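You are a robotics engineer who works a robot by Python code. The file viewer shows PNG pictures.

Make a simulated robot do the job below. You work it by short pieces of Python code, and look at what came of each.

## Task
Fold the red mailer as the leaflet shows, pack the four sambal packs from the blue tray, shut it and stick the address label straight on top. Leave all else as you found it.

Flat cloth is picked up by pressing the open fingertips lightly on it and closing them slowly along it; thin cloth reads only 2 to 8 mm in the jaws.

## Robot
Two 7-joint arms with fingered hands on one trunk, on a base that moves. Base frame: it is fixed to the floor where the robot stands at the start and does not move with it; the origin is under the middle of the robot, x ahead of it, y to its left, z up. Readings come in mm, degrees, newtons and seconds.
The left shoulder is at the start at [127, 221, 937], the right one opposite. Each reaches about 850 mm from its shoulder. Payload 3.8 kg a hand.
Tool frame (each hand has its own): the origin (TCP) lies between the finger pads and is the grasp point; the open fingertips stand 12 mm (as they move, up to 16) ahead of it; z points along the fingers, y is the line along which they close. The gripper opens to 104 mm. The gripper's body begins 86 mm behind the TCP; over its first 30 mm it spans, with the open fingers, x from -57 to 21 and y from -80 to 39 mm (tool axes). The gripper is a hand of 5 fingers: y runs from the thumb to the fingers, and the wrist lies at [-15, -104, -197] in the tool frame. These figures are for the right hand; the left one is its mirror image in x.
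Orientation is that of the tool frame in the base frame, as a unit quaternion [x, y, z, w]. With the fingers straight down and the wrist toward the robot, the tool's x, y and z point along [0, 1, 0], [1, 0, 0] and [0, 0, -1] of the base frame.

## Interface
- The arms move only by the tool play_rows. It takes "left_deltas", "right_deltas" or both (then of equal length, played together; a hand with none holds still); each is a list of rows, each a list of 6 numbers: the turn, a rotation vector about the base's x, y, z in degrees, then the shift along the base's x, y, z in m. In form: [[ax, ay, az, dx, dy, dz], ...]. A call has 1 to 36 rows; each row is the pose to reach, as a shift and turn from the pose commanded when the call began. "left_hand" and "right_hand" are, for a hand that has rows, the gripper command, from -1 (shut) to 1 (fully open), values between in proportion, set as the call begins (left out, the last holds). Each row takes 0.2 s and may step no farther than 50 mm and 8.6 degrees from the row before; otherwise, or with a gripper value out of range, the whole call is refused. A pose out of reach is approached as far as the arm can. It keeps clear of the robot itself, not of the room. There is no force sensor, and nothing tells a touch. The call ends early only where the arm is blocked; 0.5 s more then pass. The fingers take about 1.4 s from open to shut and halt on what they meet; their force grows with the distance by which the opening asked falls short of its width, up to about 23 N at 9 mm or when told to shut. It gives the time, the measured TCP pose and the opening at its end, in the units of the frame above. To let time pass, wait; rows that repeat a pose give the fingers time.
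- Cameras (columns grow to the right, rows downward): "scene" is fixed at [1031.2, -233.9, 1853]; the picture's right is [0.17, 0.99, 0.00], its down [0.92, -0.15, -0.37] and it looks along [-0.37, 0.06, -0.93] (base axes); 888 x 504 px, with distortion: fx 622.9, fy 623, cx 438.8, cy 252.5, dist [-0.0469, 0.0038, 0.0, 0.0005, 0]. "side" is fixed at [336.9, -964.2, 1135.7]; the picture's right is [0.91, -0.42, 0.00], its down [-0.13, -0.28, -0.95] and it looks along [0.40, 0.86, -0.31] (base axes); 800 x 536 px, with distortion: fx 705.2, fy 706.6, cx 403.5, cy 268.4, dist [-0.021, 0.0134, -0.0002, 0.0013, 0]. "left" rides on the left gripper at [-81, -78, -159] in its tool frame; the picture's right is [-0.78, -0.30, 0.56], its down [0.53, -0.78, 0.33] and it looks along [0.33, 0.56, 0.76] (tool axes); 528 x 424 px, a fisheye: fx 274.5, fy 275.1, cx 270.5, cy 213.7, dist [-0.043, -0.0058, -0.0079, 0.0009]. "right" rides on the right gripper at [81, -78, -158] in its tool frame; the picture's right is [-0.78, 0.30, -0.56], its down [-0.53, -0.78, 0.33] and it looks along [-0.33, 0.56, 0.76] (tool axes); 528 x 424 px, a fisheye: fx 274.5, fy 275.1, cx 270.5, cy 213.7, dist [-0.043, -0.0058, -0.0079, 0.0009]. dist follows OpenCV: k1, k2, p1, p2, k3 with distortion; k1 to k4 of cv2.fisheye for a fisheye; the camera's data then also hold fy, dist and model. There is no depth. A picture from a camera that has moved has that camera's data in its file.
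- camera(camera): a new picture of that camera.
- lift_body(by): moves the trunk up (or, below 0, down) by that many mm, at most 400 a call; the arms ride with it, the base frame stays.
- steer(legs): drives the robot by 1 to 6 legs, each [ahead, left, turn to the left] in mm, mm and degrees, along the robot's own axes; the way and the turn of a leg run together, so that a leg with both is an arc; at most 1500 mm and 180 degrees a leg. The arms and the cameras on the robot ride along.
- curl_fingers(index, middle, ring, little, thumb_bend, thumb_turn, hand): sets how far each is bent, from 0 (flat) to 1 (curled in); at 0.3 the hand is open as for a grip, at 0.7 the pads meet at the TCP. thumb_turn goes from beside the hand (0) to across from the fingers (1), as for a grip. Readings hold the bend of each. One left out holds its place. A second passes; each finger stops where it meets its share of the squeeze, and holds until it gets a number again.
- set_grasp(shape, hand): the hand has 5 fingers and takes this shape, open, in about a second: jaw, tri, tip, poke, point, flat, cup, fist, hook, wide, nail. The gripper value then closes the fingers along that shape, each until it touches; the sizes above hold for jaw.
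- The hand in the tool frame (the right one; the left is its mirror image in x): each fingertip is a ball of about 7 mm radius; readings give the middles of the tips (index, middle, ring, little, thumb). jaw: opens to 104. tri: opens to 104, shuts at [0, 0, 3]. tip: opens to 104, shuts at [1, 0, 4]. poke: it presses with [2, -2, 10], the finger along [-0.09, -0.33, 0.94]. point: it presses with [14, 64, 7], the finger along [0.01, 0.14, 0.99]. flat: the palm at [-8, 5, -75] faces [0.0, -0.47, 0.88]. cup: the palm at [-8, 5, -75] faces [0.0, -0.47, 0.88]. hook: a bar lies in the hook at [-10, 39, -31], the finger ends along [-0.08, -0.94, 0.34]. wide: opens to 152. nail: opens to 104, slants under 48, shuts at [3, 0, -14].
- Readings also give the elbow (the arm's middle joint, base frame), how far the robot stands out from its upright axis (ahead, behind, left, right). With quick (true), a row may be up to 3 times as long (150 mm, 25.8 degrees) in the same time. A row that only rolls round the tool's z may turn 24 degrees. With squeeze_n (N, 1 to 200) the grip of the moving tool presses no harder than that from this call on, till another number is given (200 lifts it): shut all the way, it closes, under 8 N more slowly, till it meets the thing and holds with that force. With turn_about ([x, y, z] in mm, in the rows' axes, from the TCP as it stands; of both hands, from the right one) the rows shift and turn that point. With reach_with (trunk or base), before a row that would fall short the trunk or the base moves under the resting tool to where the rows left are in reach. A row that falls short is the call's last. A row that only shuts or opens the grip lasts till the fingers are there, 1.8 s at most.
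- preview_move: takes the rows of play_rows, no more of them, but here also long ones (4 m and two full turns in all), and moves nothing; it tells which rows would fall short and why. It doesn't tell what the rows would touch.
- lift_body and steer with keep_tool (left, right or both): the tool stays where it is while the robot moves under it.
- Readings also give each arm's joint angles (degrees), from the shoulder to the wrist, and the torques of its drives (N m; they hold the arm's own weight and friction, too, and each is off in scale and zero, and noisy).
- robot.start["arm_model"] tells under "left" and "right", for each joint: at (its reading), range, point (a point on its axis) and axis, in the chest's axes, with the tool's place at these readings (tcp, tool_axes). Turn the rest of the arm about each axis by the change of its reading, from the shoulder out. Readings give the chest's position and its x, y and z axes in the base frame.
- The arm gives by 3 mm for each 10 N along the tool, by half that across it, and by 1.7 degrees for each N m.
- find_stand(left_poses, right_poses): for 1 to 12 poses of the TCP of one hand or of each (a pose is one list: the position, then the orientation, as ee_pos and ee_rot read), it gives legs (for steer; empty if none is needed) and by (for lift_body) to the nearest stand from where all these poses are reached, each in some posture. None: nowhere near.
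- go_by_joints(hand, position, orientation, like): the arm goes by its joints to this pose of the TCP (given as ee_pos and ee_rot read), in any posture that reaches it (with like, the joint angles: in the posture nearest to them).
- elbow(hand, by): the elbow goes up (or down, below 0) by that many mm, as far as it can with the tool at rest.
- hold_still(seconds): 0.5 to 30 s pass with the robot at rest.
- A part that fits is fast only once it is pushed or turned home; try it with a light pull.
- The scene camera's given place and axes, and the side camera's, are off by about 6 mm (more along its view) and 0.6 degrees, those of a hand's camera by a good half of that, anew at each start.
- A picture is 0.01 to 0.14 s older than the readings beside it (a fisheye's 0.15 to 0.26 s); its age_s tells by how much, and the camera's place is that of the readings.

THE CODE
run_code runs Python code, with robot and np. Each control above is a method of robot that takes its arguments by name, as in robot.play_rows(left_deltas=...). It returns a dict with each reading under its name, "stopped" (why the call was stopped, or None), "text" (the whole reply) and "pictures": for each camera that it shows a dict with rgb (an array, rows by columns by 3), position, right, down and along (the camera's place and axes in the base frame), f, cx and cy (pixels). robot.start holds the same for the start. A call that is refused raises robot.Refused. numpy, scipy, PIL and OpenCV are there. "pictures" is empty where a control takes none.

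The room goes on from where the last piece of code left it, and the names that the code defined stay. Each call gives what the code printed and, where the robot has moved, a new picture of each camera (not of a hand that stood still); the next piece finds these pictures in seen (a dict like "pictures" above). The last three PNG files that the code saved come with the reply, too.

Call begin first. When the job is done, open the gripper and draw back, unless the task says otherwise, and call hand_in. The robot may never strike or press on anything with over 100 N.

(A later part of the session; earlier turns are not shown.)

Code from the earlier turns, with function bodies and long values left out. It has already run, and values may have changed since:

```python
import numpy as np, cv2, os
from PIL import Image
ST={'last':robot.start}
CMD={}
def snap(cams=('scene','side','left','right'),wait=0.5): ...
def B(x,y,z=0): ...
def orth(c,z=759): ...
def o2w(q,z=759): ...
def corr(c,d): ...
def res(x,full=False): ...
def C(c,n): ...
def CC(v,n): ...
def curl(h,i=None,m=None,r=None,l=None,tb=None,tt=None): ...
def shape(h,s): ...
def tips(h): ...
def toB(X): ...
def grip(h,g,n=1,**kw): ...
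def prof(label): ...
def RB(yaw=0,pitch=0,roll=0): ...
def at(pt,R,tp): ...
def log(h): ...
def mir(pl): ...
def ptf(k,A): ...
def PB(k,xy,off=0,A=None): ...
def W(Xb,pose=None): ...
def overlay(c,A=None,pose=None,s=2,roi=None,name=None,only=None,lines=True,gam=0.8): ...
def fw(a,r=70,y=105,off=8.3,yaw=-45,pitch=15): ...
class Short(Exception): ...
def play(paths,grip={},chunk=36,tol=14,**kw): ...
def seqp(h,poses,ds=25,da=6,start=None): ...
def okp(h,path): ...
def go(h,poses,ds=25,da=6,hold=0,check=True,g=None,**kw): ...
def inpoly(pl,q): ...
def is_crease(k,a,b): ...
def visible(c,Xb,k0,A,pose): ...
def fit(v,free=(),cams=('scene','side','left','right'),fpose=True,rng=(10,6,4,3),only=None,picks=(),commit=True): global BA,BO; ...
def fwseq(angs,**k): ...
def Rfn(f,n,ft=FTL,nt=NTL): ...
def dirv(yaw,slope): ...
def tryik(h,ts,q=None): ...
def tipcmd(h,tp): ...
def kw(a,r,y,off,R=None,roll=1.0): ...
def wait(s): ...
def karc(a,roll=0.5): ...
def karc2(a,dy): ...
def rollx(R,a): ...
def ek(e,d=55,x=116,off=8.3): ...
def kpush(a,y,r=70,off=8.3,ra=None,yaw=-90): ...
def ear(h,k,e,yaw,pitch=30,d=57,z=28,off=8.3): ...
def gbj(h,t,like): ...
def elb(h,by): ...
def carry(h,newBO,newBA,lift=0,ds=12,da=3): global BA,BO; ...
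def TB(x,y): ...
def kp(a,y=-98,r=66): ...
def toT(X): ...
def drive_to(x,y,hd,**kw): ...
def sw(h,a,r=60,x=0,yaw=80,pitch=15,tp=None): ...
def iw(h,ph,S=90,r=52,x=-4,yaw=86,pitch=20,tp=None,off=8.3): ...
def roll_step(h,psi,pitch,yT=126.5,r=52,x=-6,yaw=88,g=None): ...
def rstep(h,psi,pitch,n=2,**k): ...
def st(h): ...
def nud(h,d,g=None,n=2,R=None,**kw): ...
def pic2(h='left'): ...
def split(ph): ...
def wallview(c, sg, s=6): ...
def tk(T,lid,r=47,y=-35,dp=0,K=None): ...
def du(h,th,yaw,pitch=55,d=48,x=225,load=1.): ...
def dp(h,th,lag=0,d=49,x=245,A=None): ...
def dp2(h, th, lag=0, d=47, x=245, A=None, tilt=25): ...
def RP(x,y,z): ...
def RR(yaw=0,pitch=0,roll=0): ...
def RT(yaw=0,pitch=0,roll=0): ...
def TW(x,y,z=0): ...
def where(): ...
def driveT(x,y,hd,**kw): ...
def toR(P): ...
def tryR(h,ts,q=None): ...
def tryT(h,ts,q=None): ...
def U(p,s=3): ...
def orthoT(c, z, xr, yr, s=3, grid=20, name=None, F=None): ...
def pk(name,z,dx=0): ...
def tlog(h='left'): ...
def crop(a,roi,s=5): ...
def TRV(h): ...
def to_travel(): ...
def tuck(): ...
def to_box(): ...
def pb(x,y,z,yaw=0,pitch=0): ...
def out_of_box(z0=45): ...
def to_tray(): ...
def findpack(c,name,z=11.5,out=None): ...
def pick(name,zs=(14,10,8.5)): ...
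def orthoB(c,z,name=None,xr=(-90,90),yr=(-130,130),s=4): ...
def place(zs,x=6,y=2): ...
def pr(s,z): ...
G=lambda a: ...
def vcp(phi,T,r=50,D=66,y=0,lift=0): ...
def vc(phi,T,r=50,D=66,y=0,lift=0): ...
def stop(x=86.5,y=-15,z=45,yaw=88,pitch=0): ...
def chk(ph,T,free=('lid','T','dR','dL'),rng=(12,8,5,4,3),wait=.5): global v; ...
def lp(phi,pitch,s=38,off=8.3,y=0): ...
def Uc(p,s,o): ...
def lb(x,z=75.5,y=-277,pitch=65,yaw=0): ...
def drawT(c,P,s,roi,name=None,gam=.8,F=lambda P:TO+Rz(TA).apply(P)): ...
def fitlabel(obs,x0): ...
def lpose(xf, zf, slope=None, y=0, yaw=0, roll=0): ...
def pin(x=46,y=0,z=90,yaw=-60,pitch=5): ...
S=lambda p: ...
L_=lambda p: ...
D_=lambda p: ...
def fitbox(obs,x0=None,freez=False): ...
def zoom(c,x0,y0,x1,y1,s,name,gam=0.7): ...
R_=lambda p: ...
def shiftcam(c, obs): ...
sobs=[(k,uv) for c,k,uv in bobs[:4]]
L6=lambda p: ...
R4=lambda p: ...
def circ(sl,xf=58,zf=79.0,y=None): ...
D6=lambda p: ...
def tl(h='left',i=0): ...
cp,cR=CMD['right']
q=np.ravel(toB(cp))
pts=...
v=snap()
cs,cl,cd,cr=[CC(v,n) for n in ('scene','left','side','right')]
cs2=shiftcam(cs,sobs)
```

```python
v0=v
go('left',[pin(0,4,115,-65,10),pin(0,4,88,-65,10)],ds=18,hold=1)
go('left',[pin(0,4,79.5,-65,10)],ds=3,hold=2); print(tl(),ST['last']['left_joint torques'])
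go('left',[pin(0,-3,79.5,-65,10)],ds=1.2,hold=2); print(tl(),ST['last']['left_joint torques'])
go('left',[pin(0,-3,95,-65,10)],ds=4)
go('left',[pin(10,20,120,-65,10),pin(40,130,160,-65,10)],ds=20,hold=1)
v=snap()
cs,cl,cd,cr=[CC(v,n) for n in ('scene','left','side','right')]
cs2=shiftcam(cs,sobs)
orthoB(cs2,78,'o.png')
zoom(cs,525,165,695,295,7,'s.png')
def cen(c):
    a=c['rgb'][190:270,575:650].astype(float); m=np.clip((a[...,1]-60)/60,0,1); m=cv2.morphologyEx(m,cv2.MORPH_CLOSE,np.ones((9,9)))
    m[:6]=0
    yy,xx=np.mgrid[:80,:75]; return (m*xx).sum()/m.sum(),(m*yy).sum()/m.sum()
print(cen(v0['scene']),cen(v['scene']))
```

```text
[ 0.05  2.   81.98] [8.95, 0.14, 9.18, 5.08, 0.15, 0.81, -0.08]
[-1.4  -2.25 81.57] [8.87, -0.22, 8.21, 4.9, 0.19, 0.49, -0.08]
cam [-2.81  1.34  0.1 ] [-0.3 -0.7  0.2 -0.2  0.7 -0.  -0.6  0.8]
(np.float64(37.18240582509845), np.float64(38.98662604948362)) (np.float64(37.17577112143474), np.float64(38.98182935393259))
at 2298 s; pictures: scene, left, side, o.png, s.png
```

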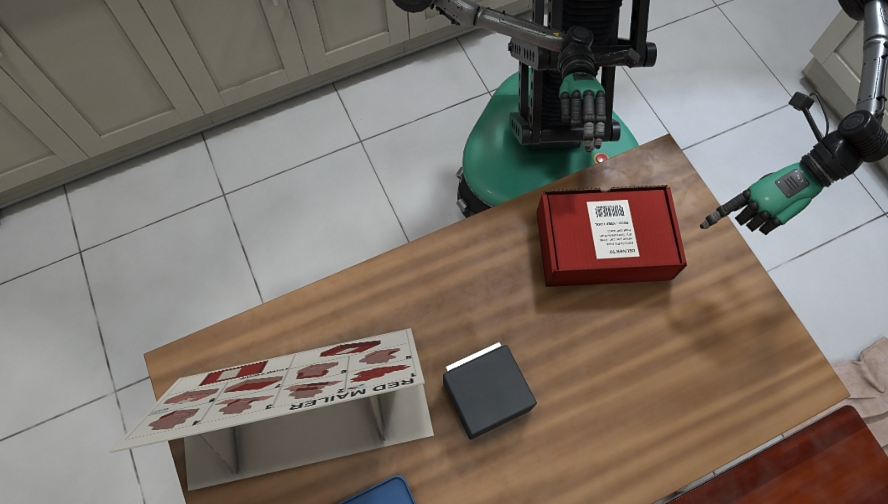

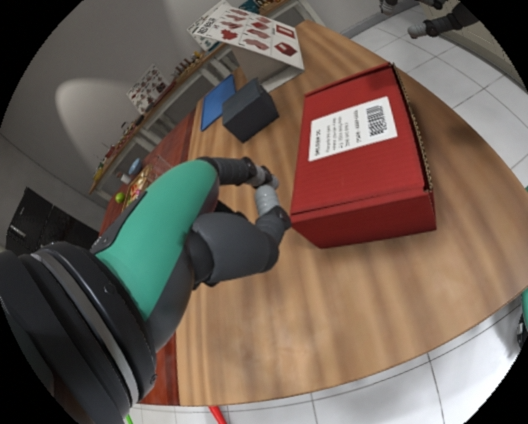

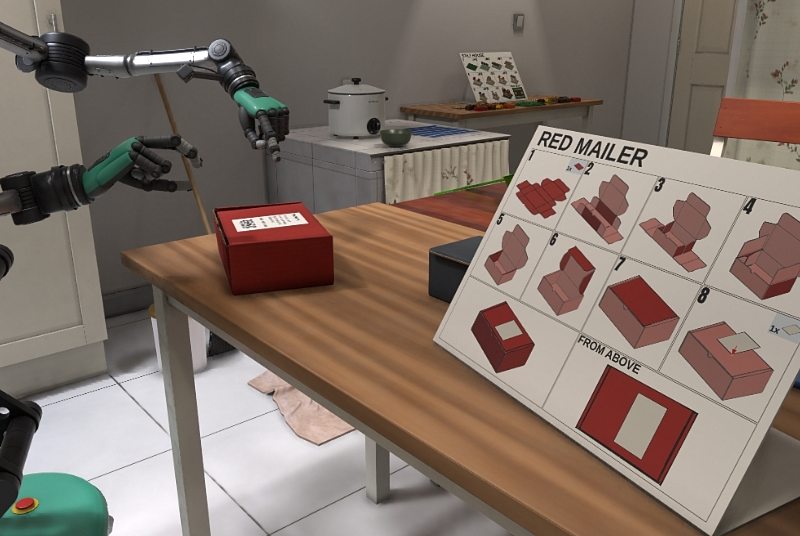

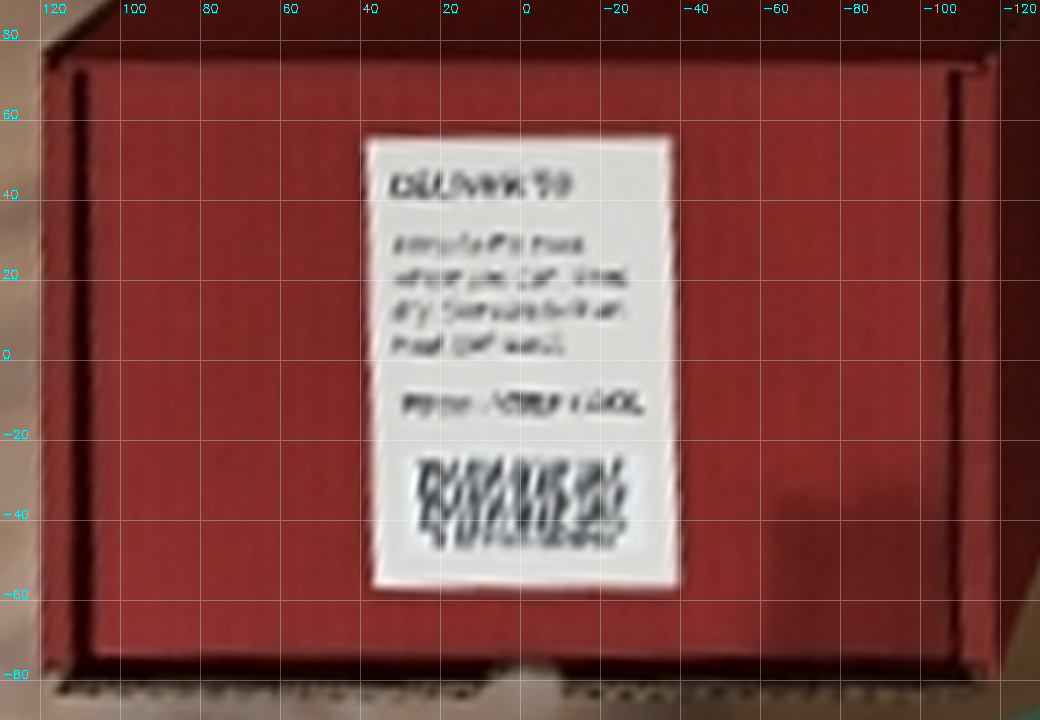

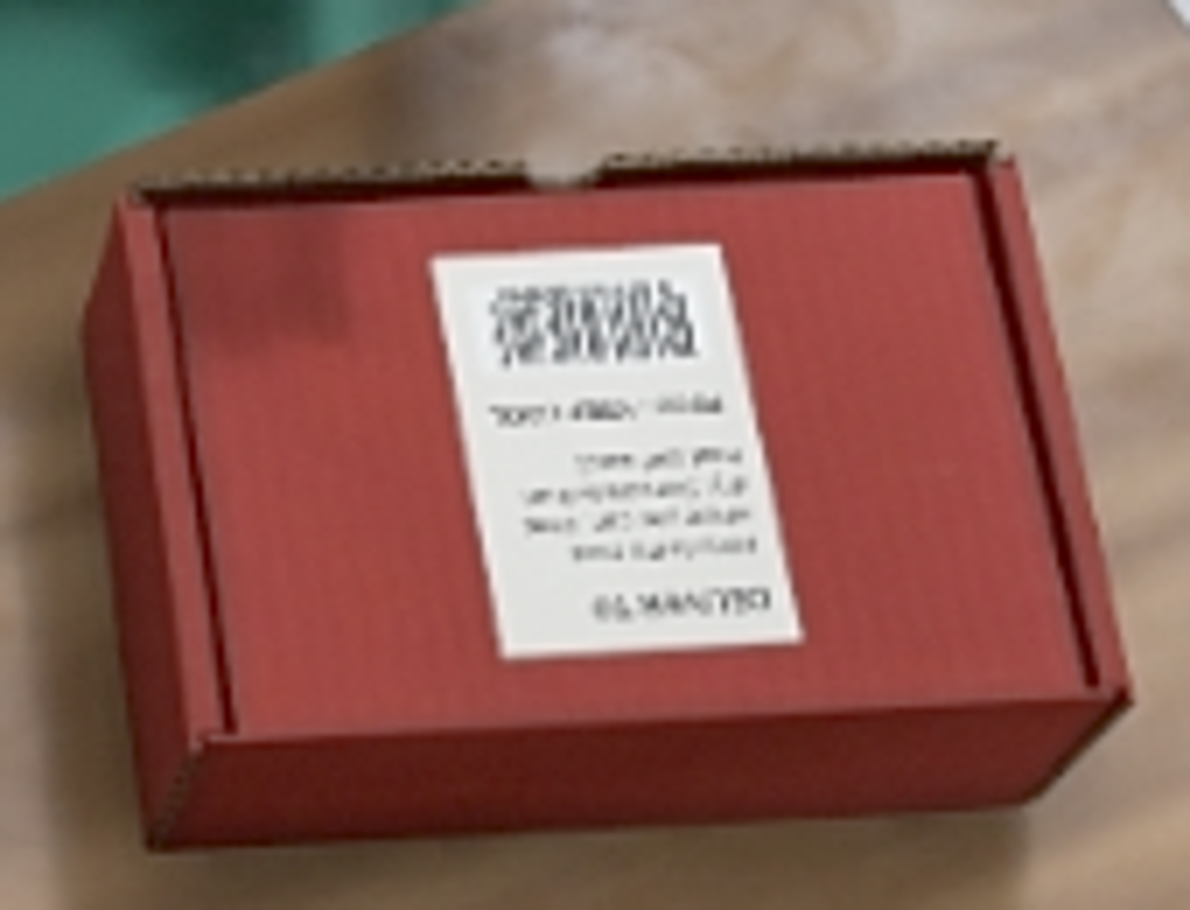

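```python
go('left',[pin(10,170,250,-65,10)],ds=25,hold=1)
cp,cR=CMD['right']; q=np.ravel(toB(cp))
go('right',[(B(q[0]-30,q[1]-40,q[2]+90),cR)],ds=20,hold=1)
shape('left','jaw'); shape('right','jaw')
grip('left',1,2); grip('right',1,2)
wait(8)
v=snap()
print(ST['last']['left_gripper_width'],ST['last']['right_gripper_width'],tl('left',4),tl('right',4))
p0=robot.start['pictures']
for n,f in (('scene','a.png'),('side','b.png')):
    a=p0[n]['rgb']; b=v[n]['rgb']
    d=np.clip(np.abs(cv2.GaussianBlur(a,(0,0),1).astype(int)-cv2.GaussianBlur(b,(0,0),1).astype(int))*3,0,255).astype(np.uint8)
    Image.fromarray(np.vstack([a,b,d])).save(f)
```

```text
98.0 97.8 [-28.43 281.83 226.94] [-179.41  -72.9   193.36]
at 2313 s; pictures: scene, right, left, side, a.png, b.png
```

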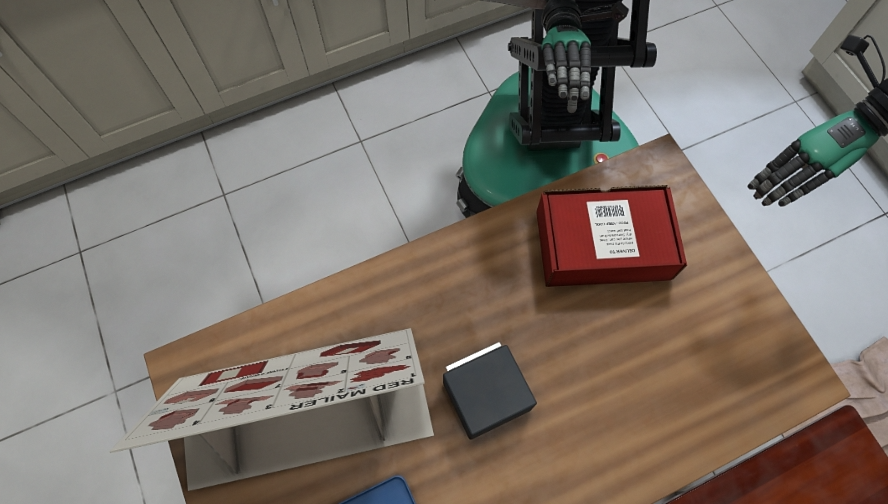

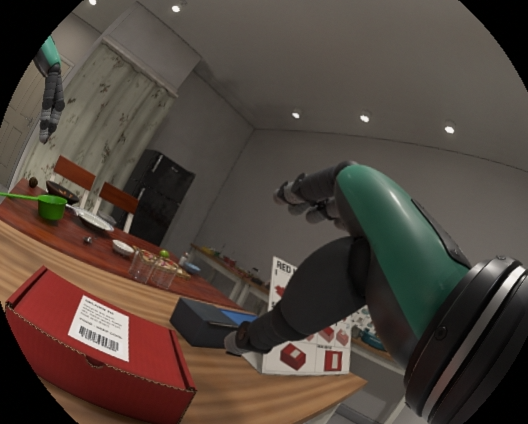

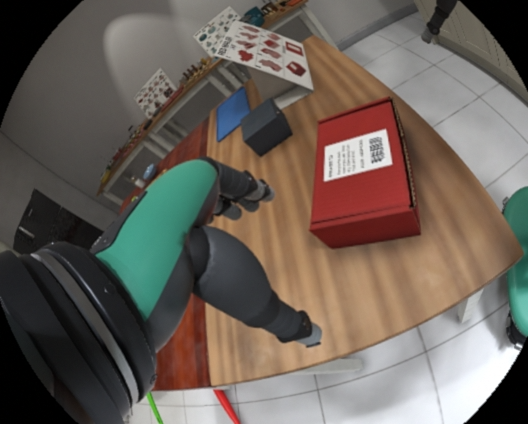

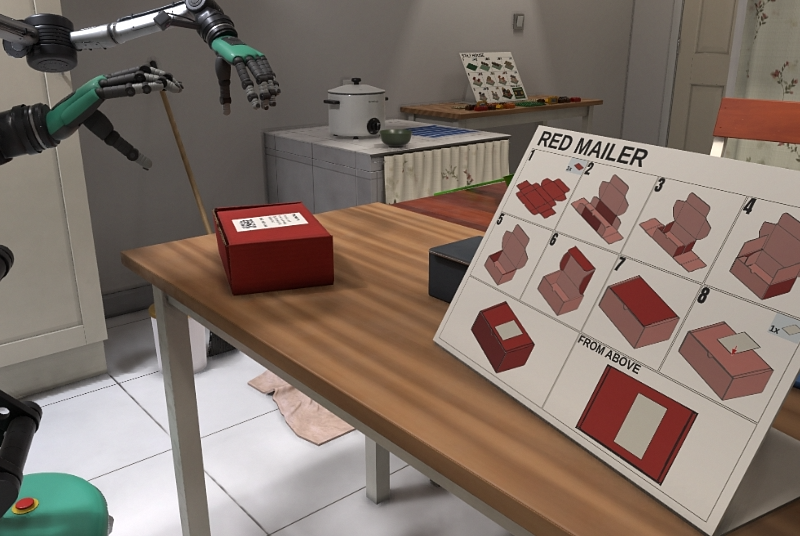

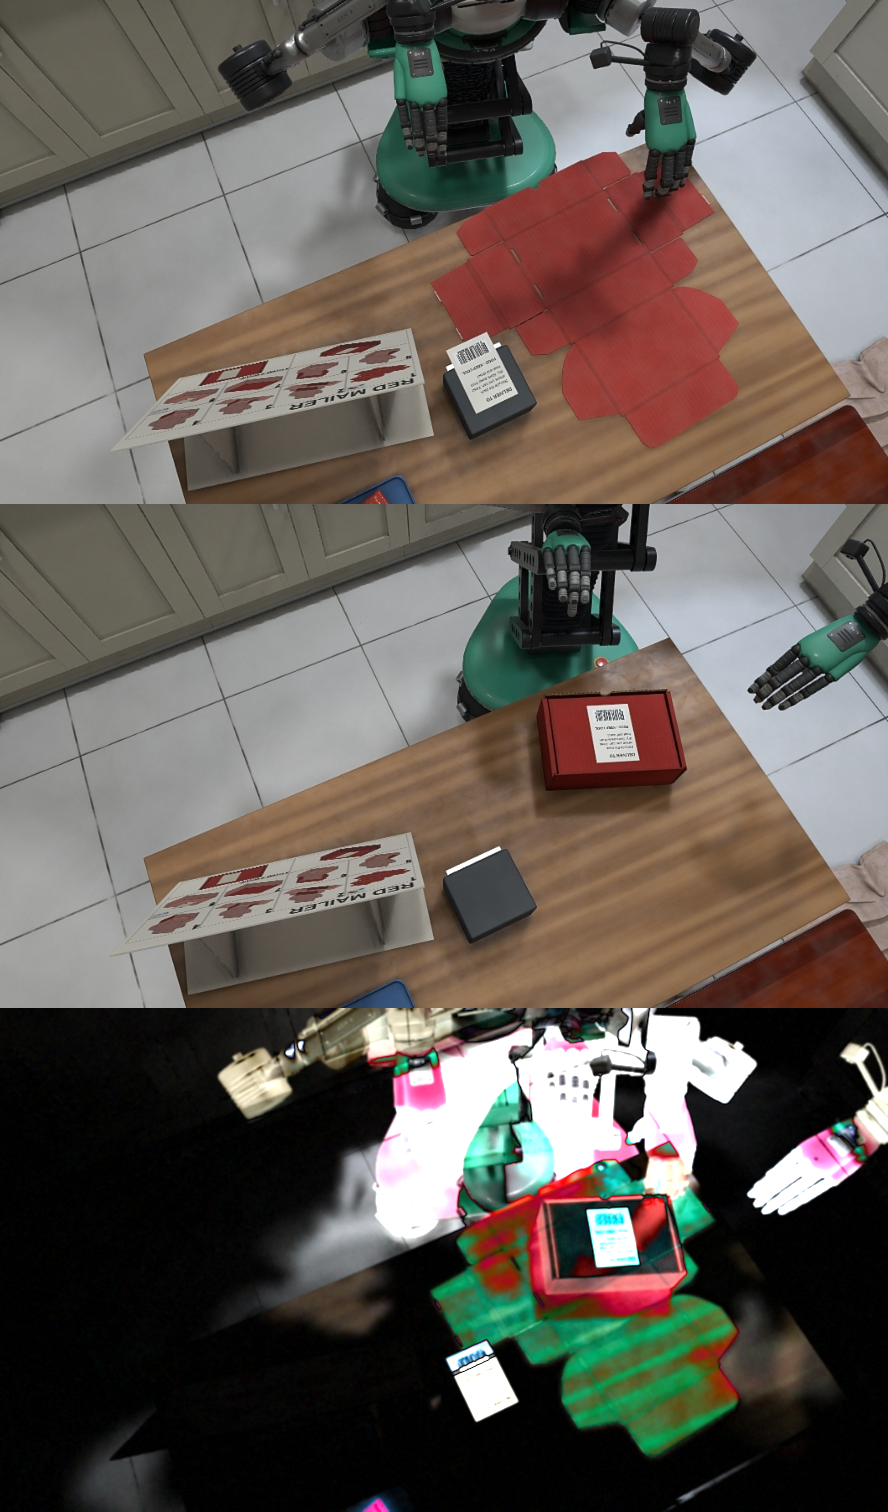

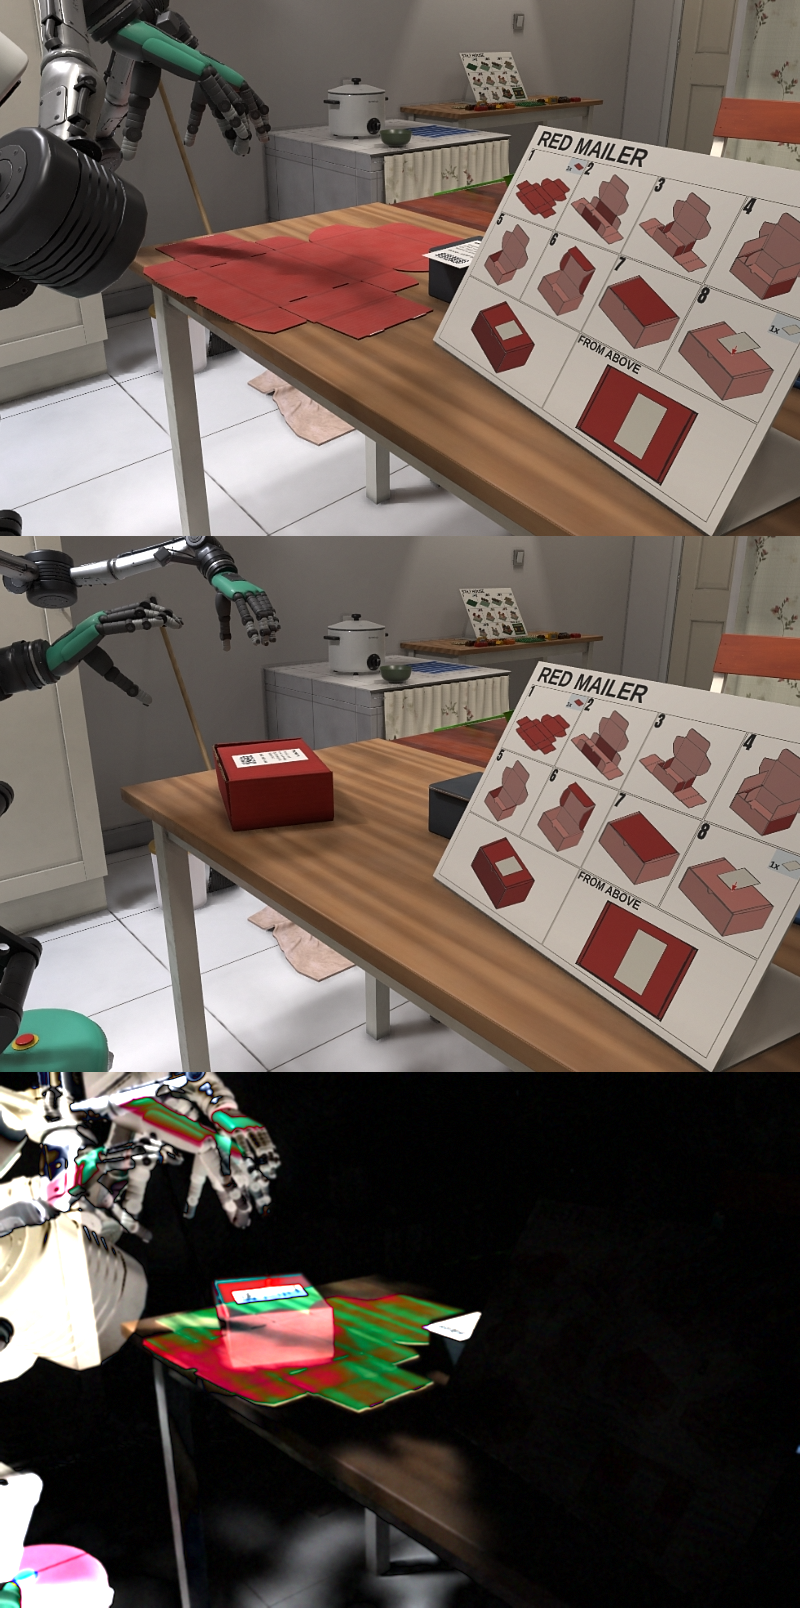

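Request:
hand_in()

```text
Handed in.
```

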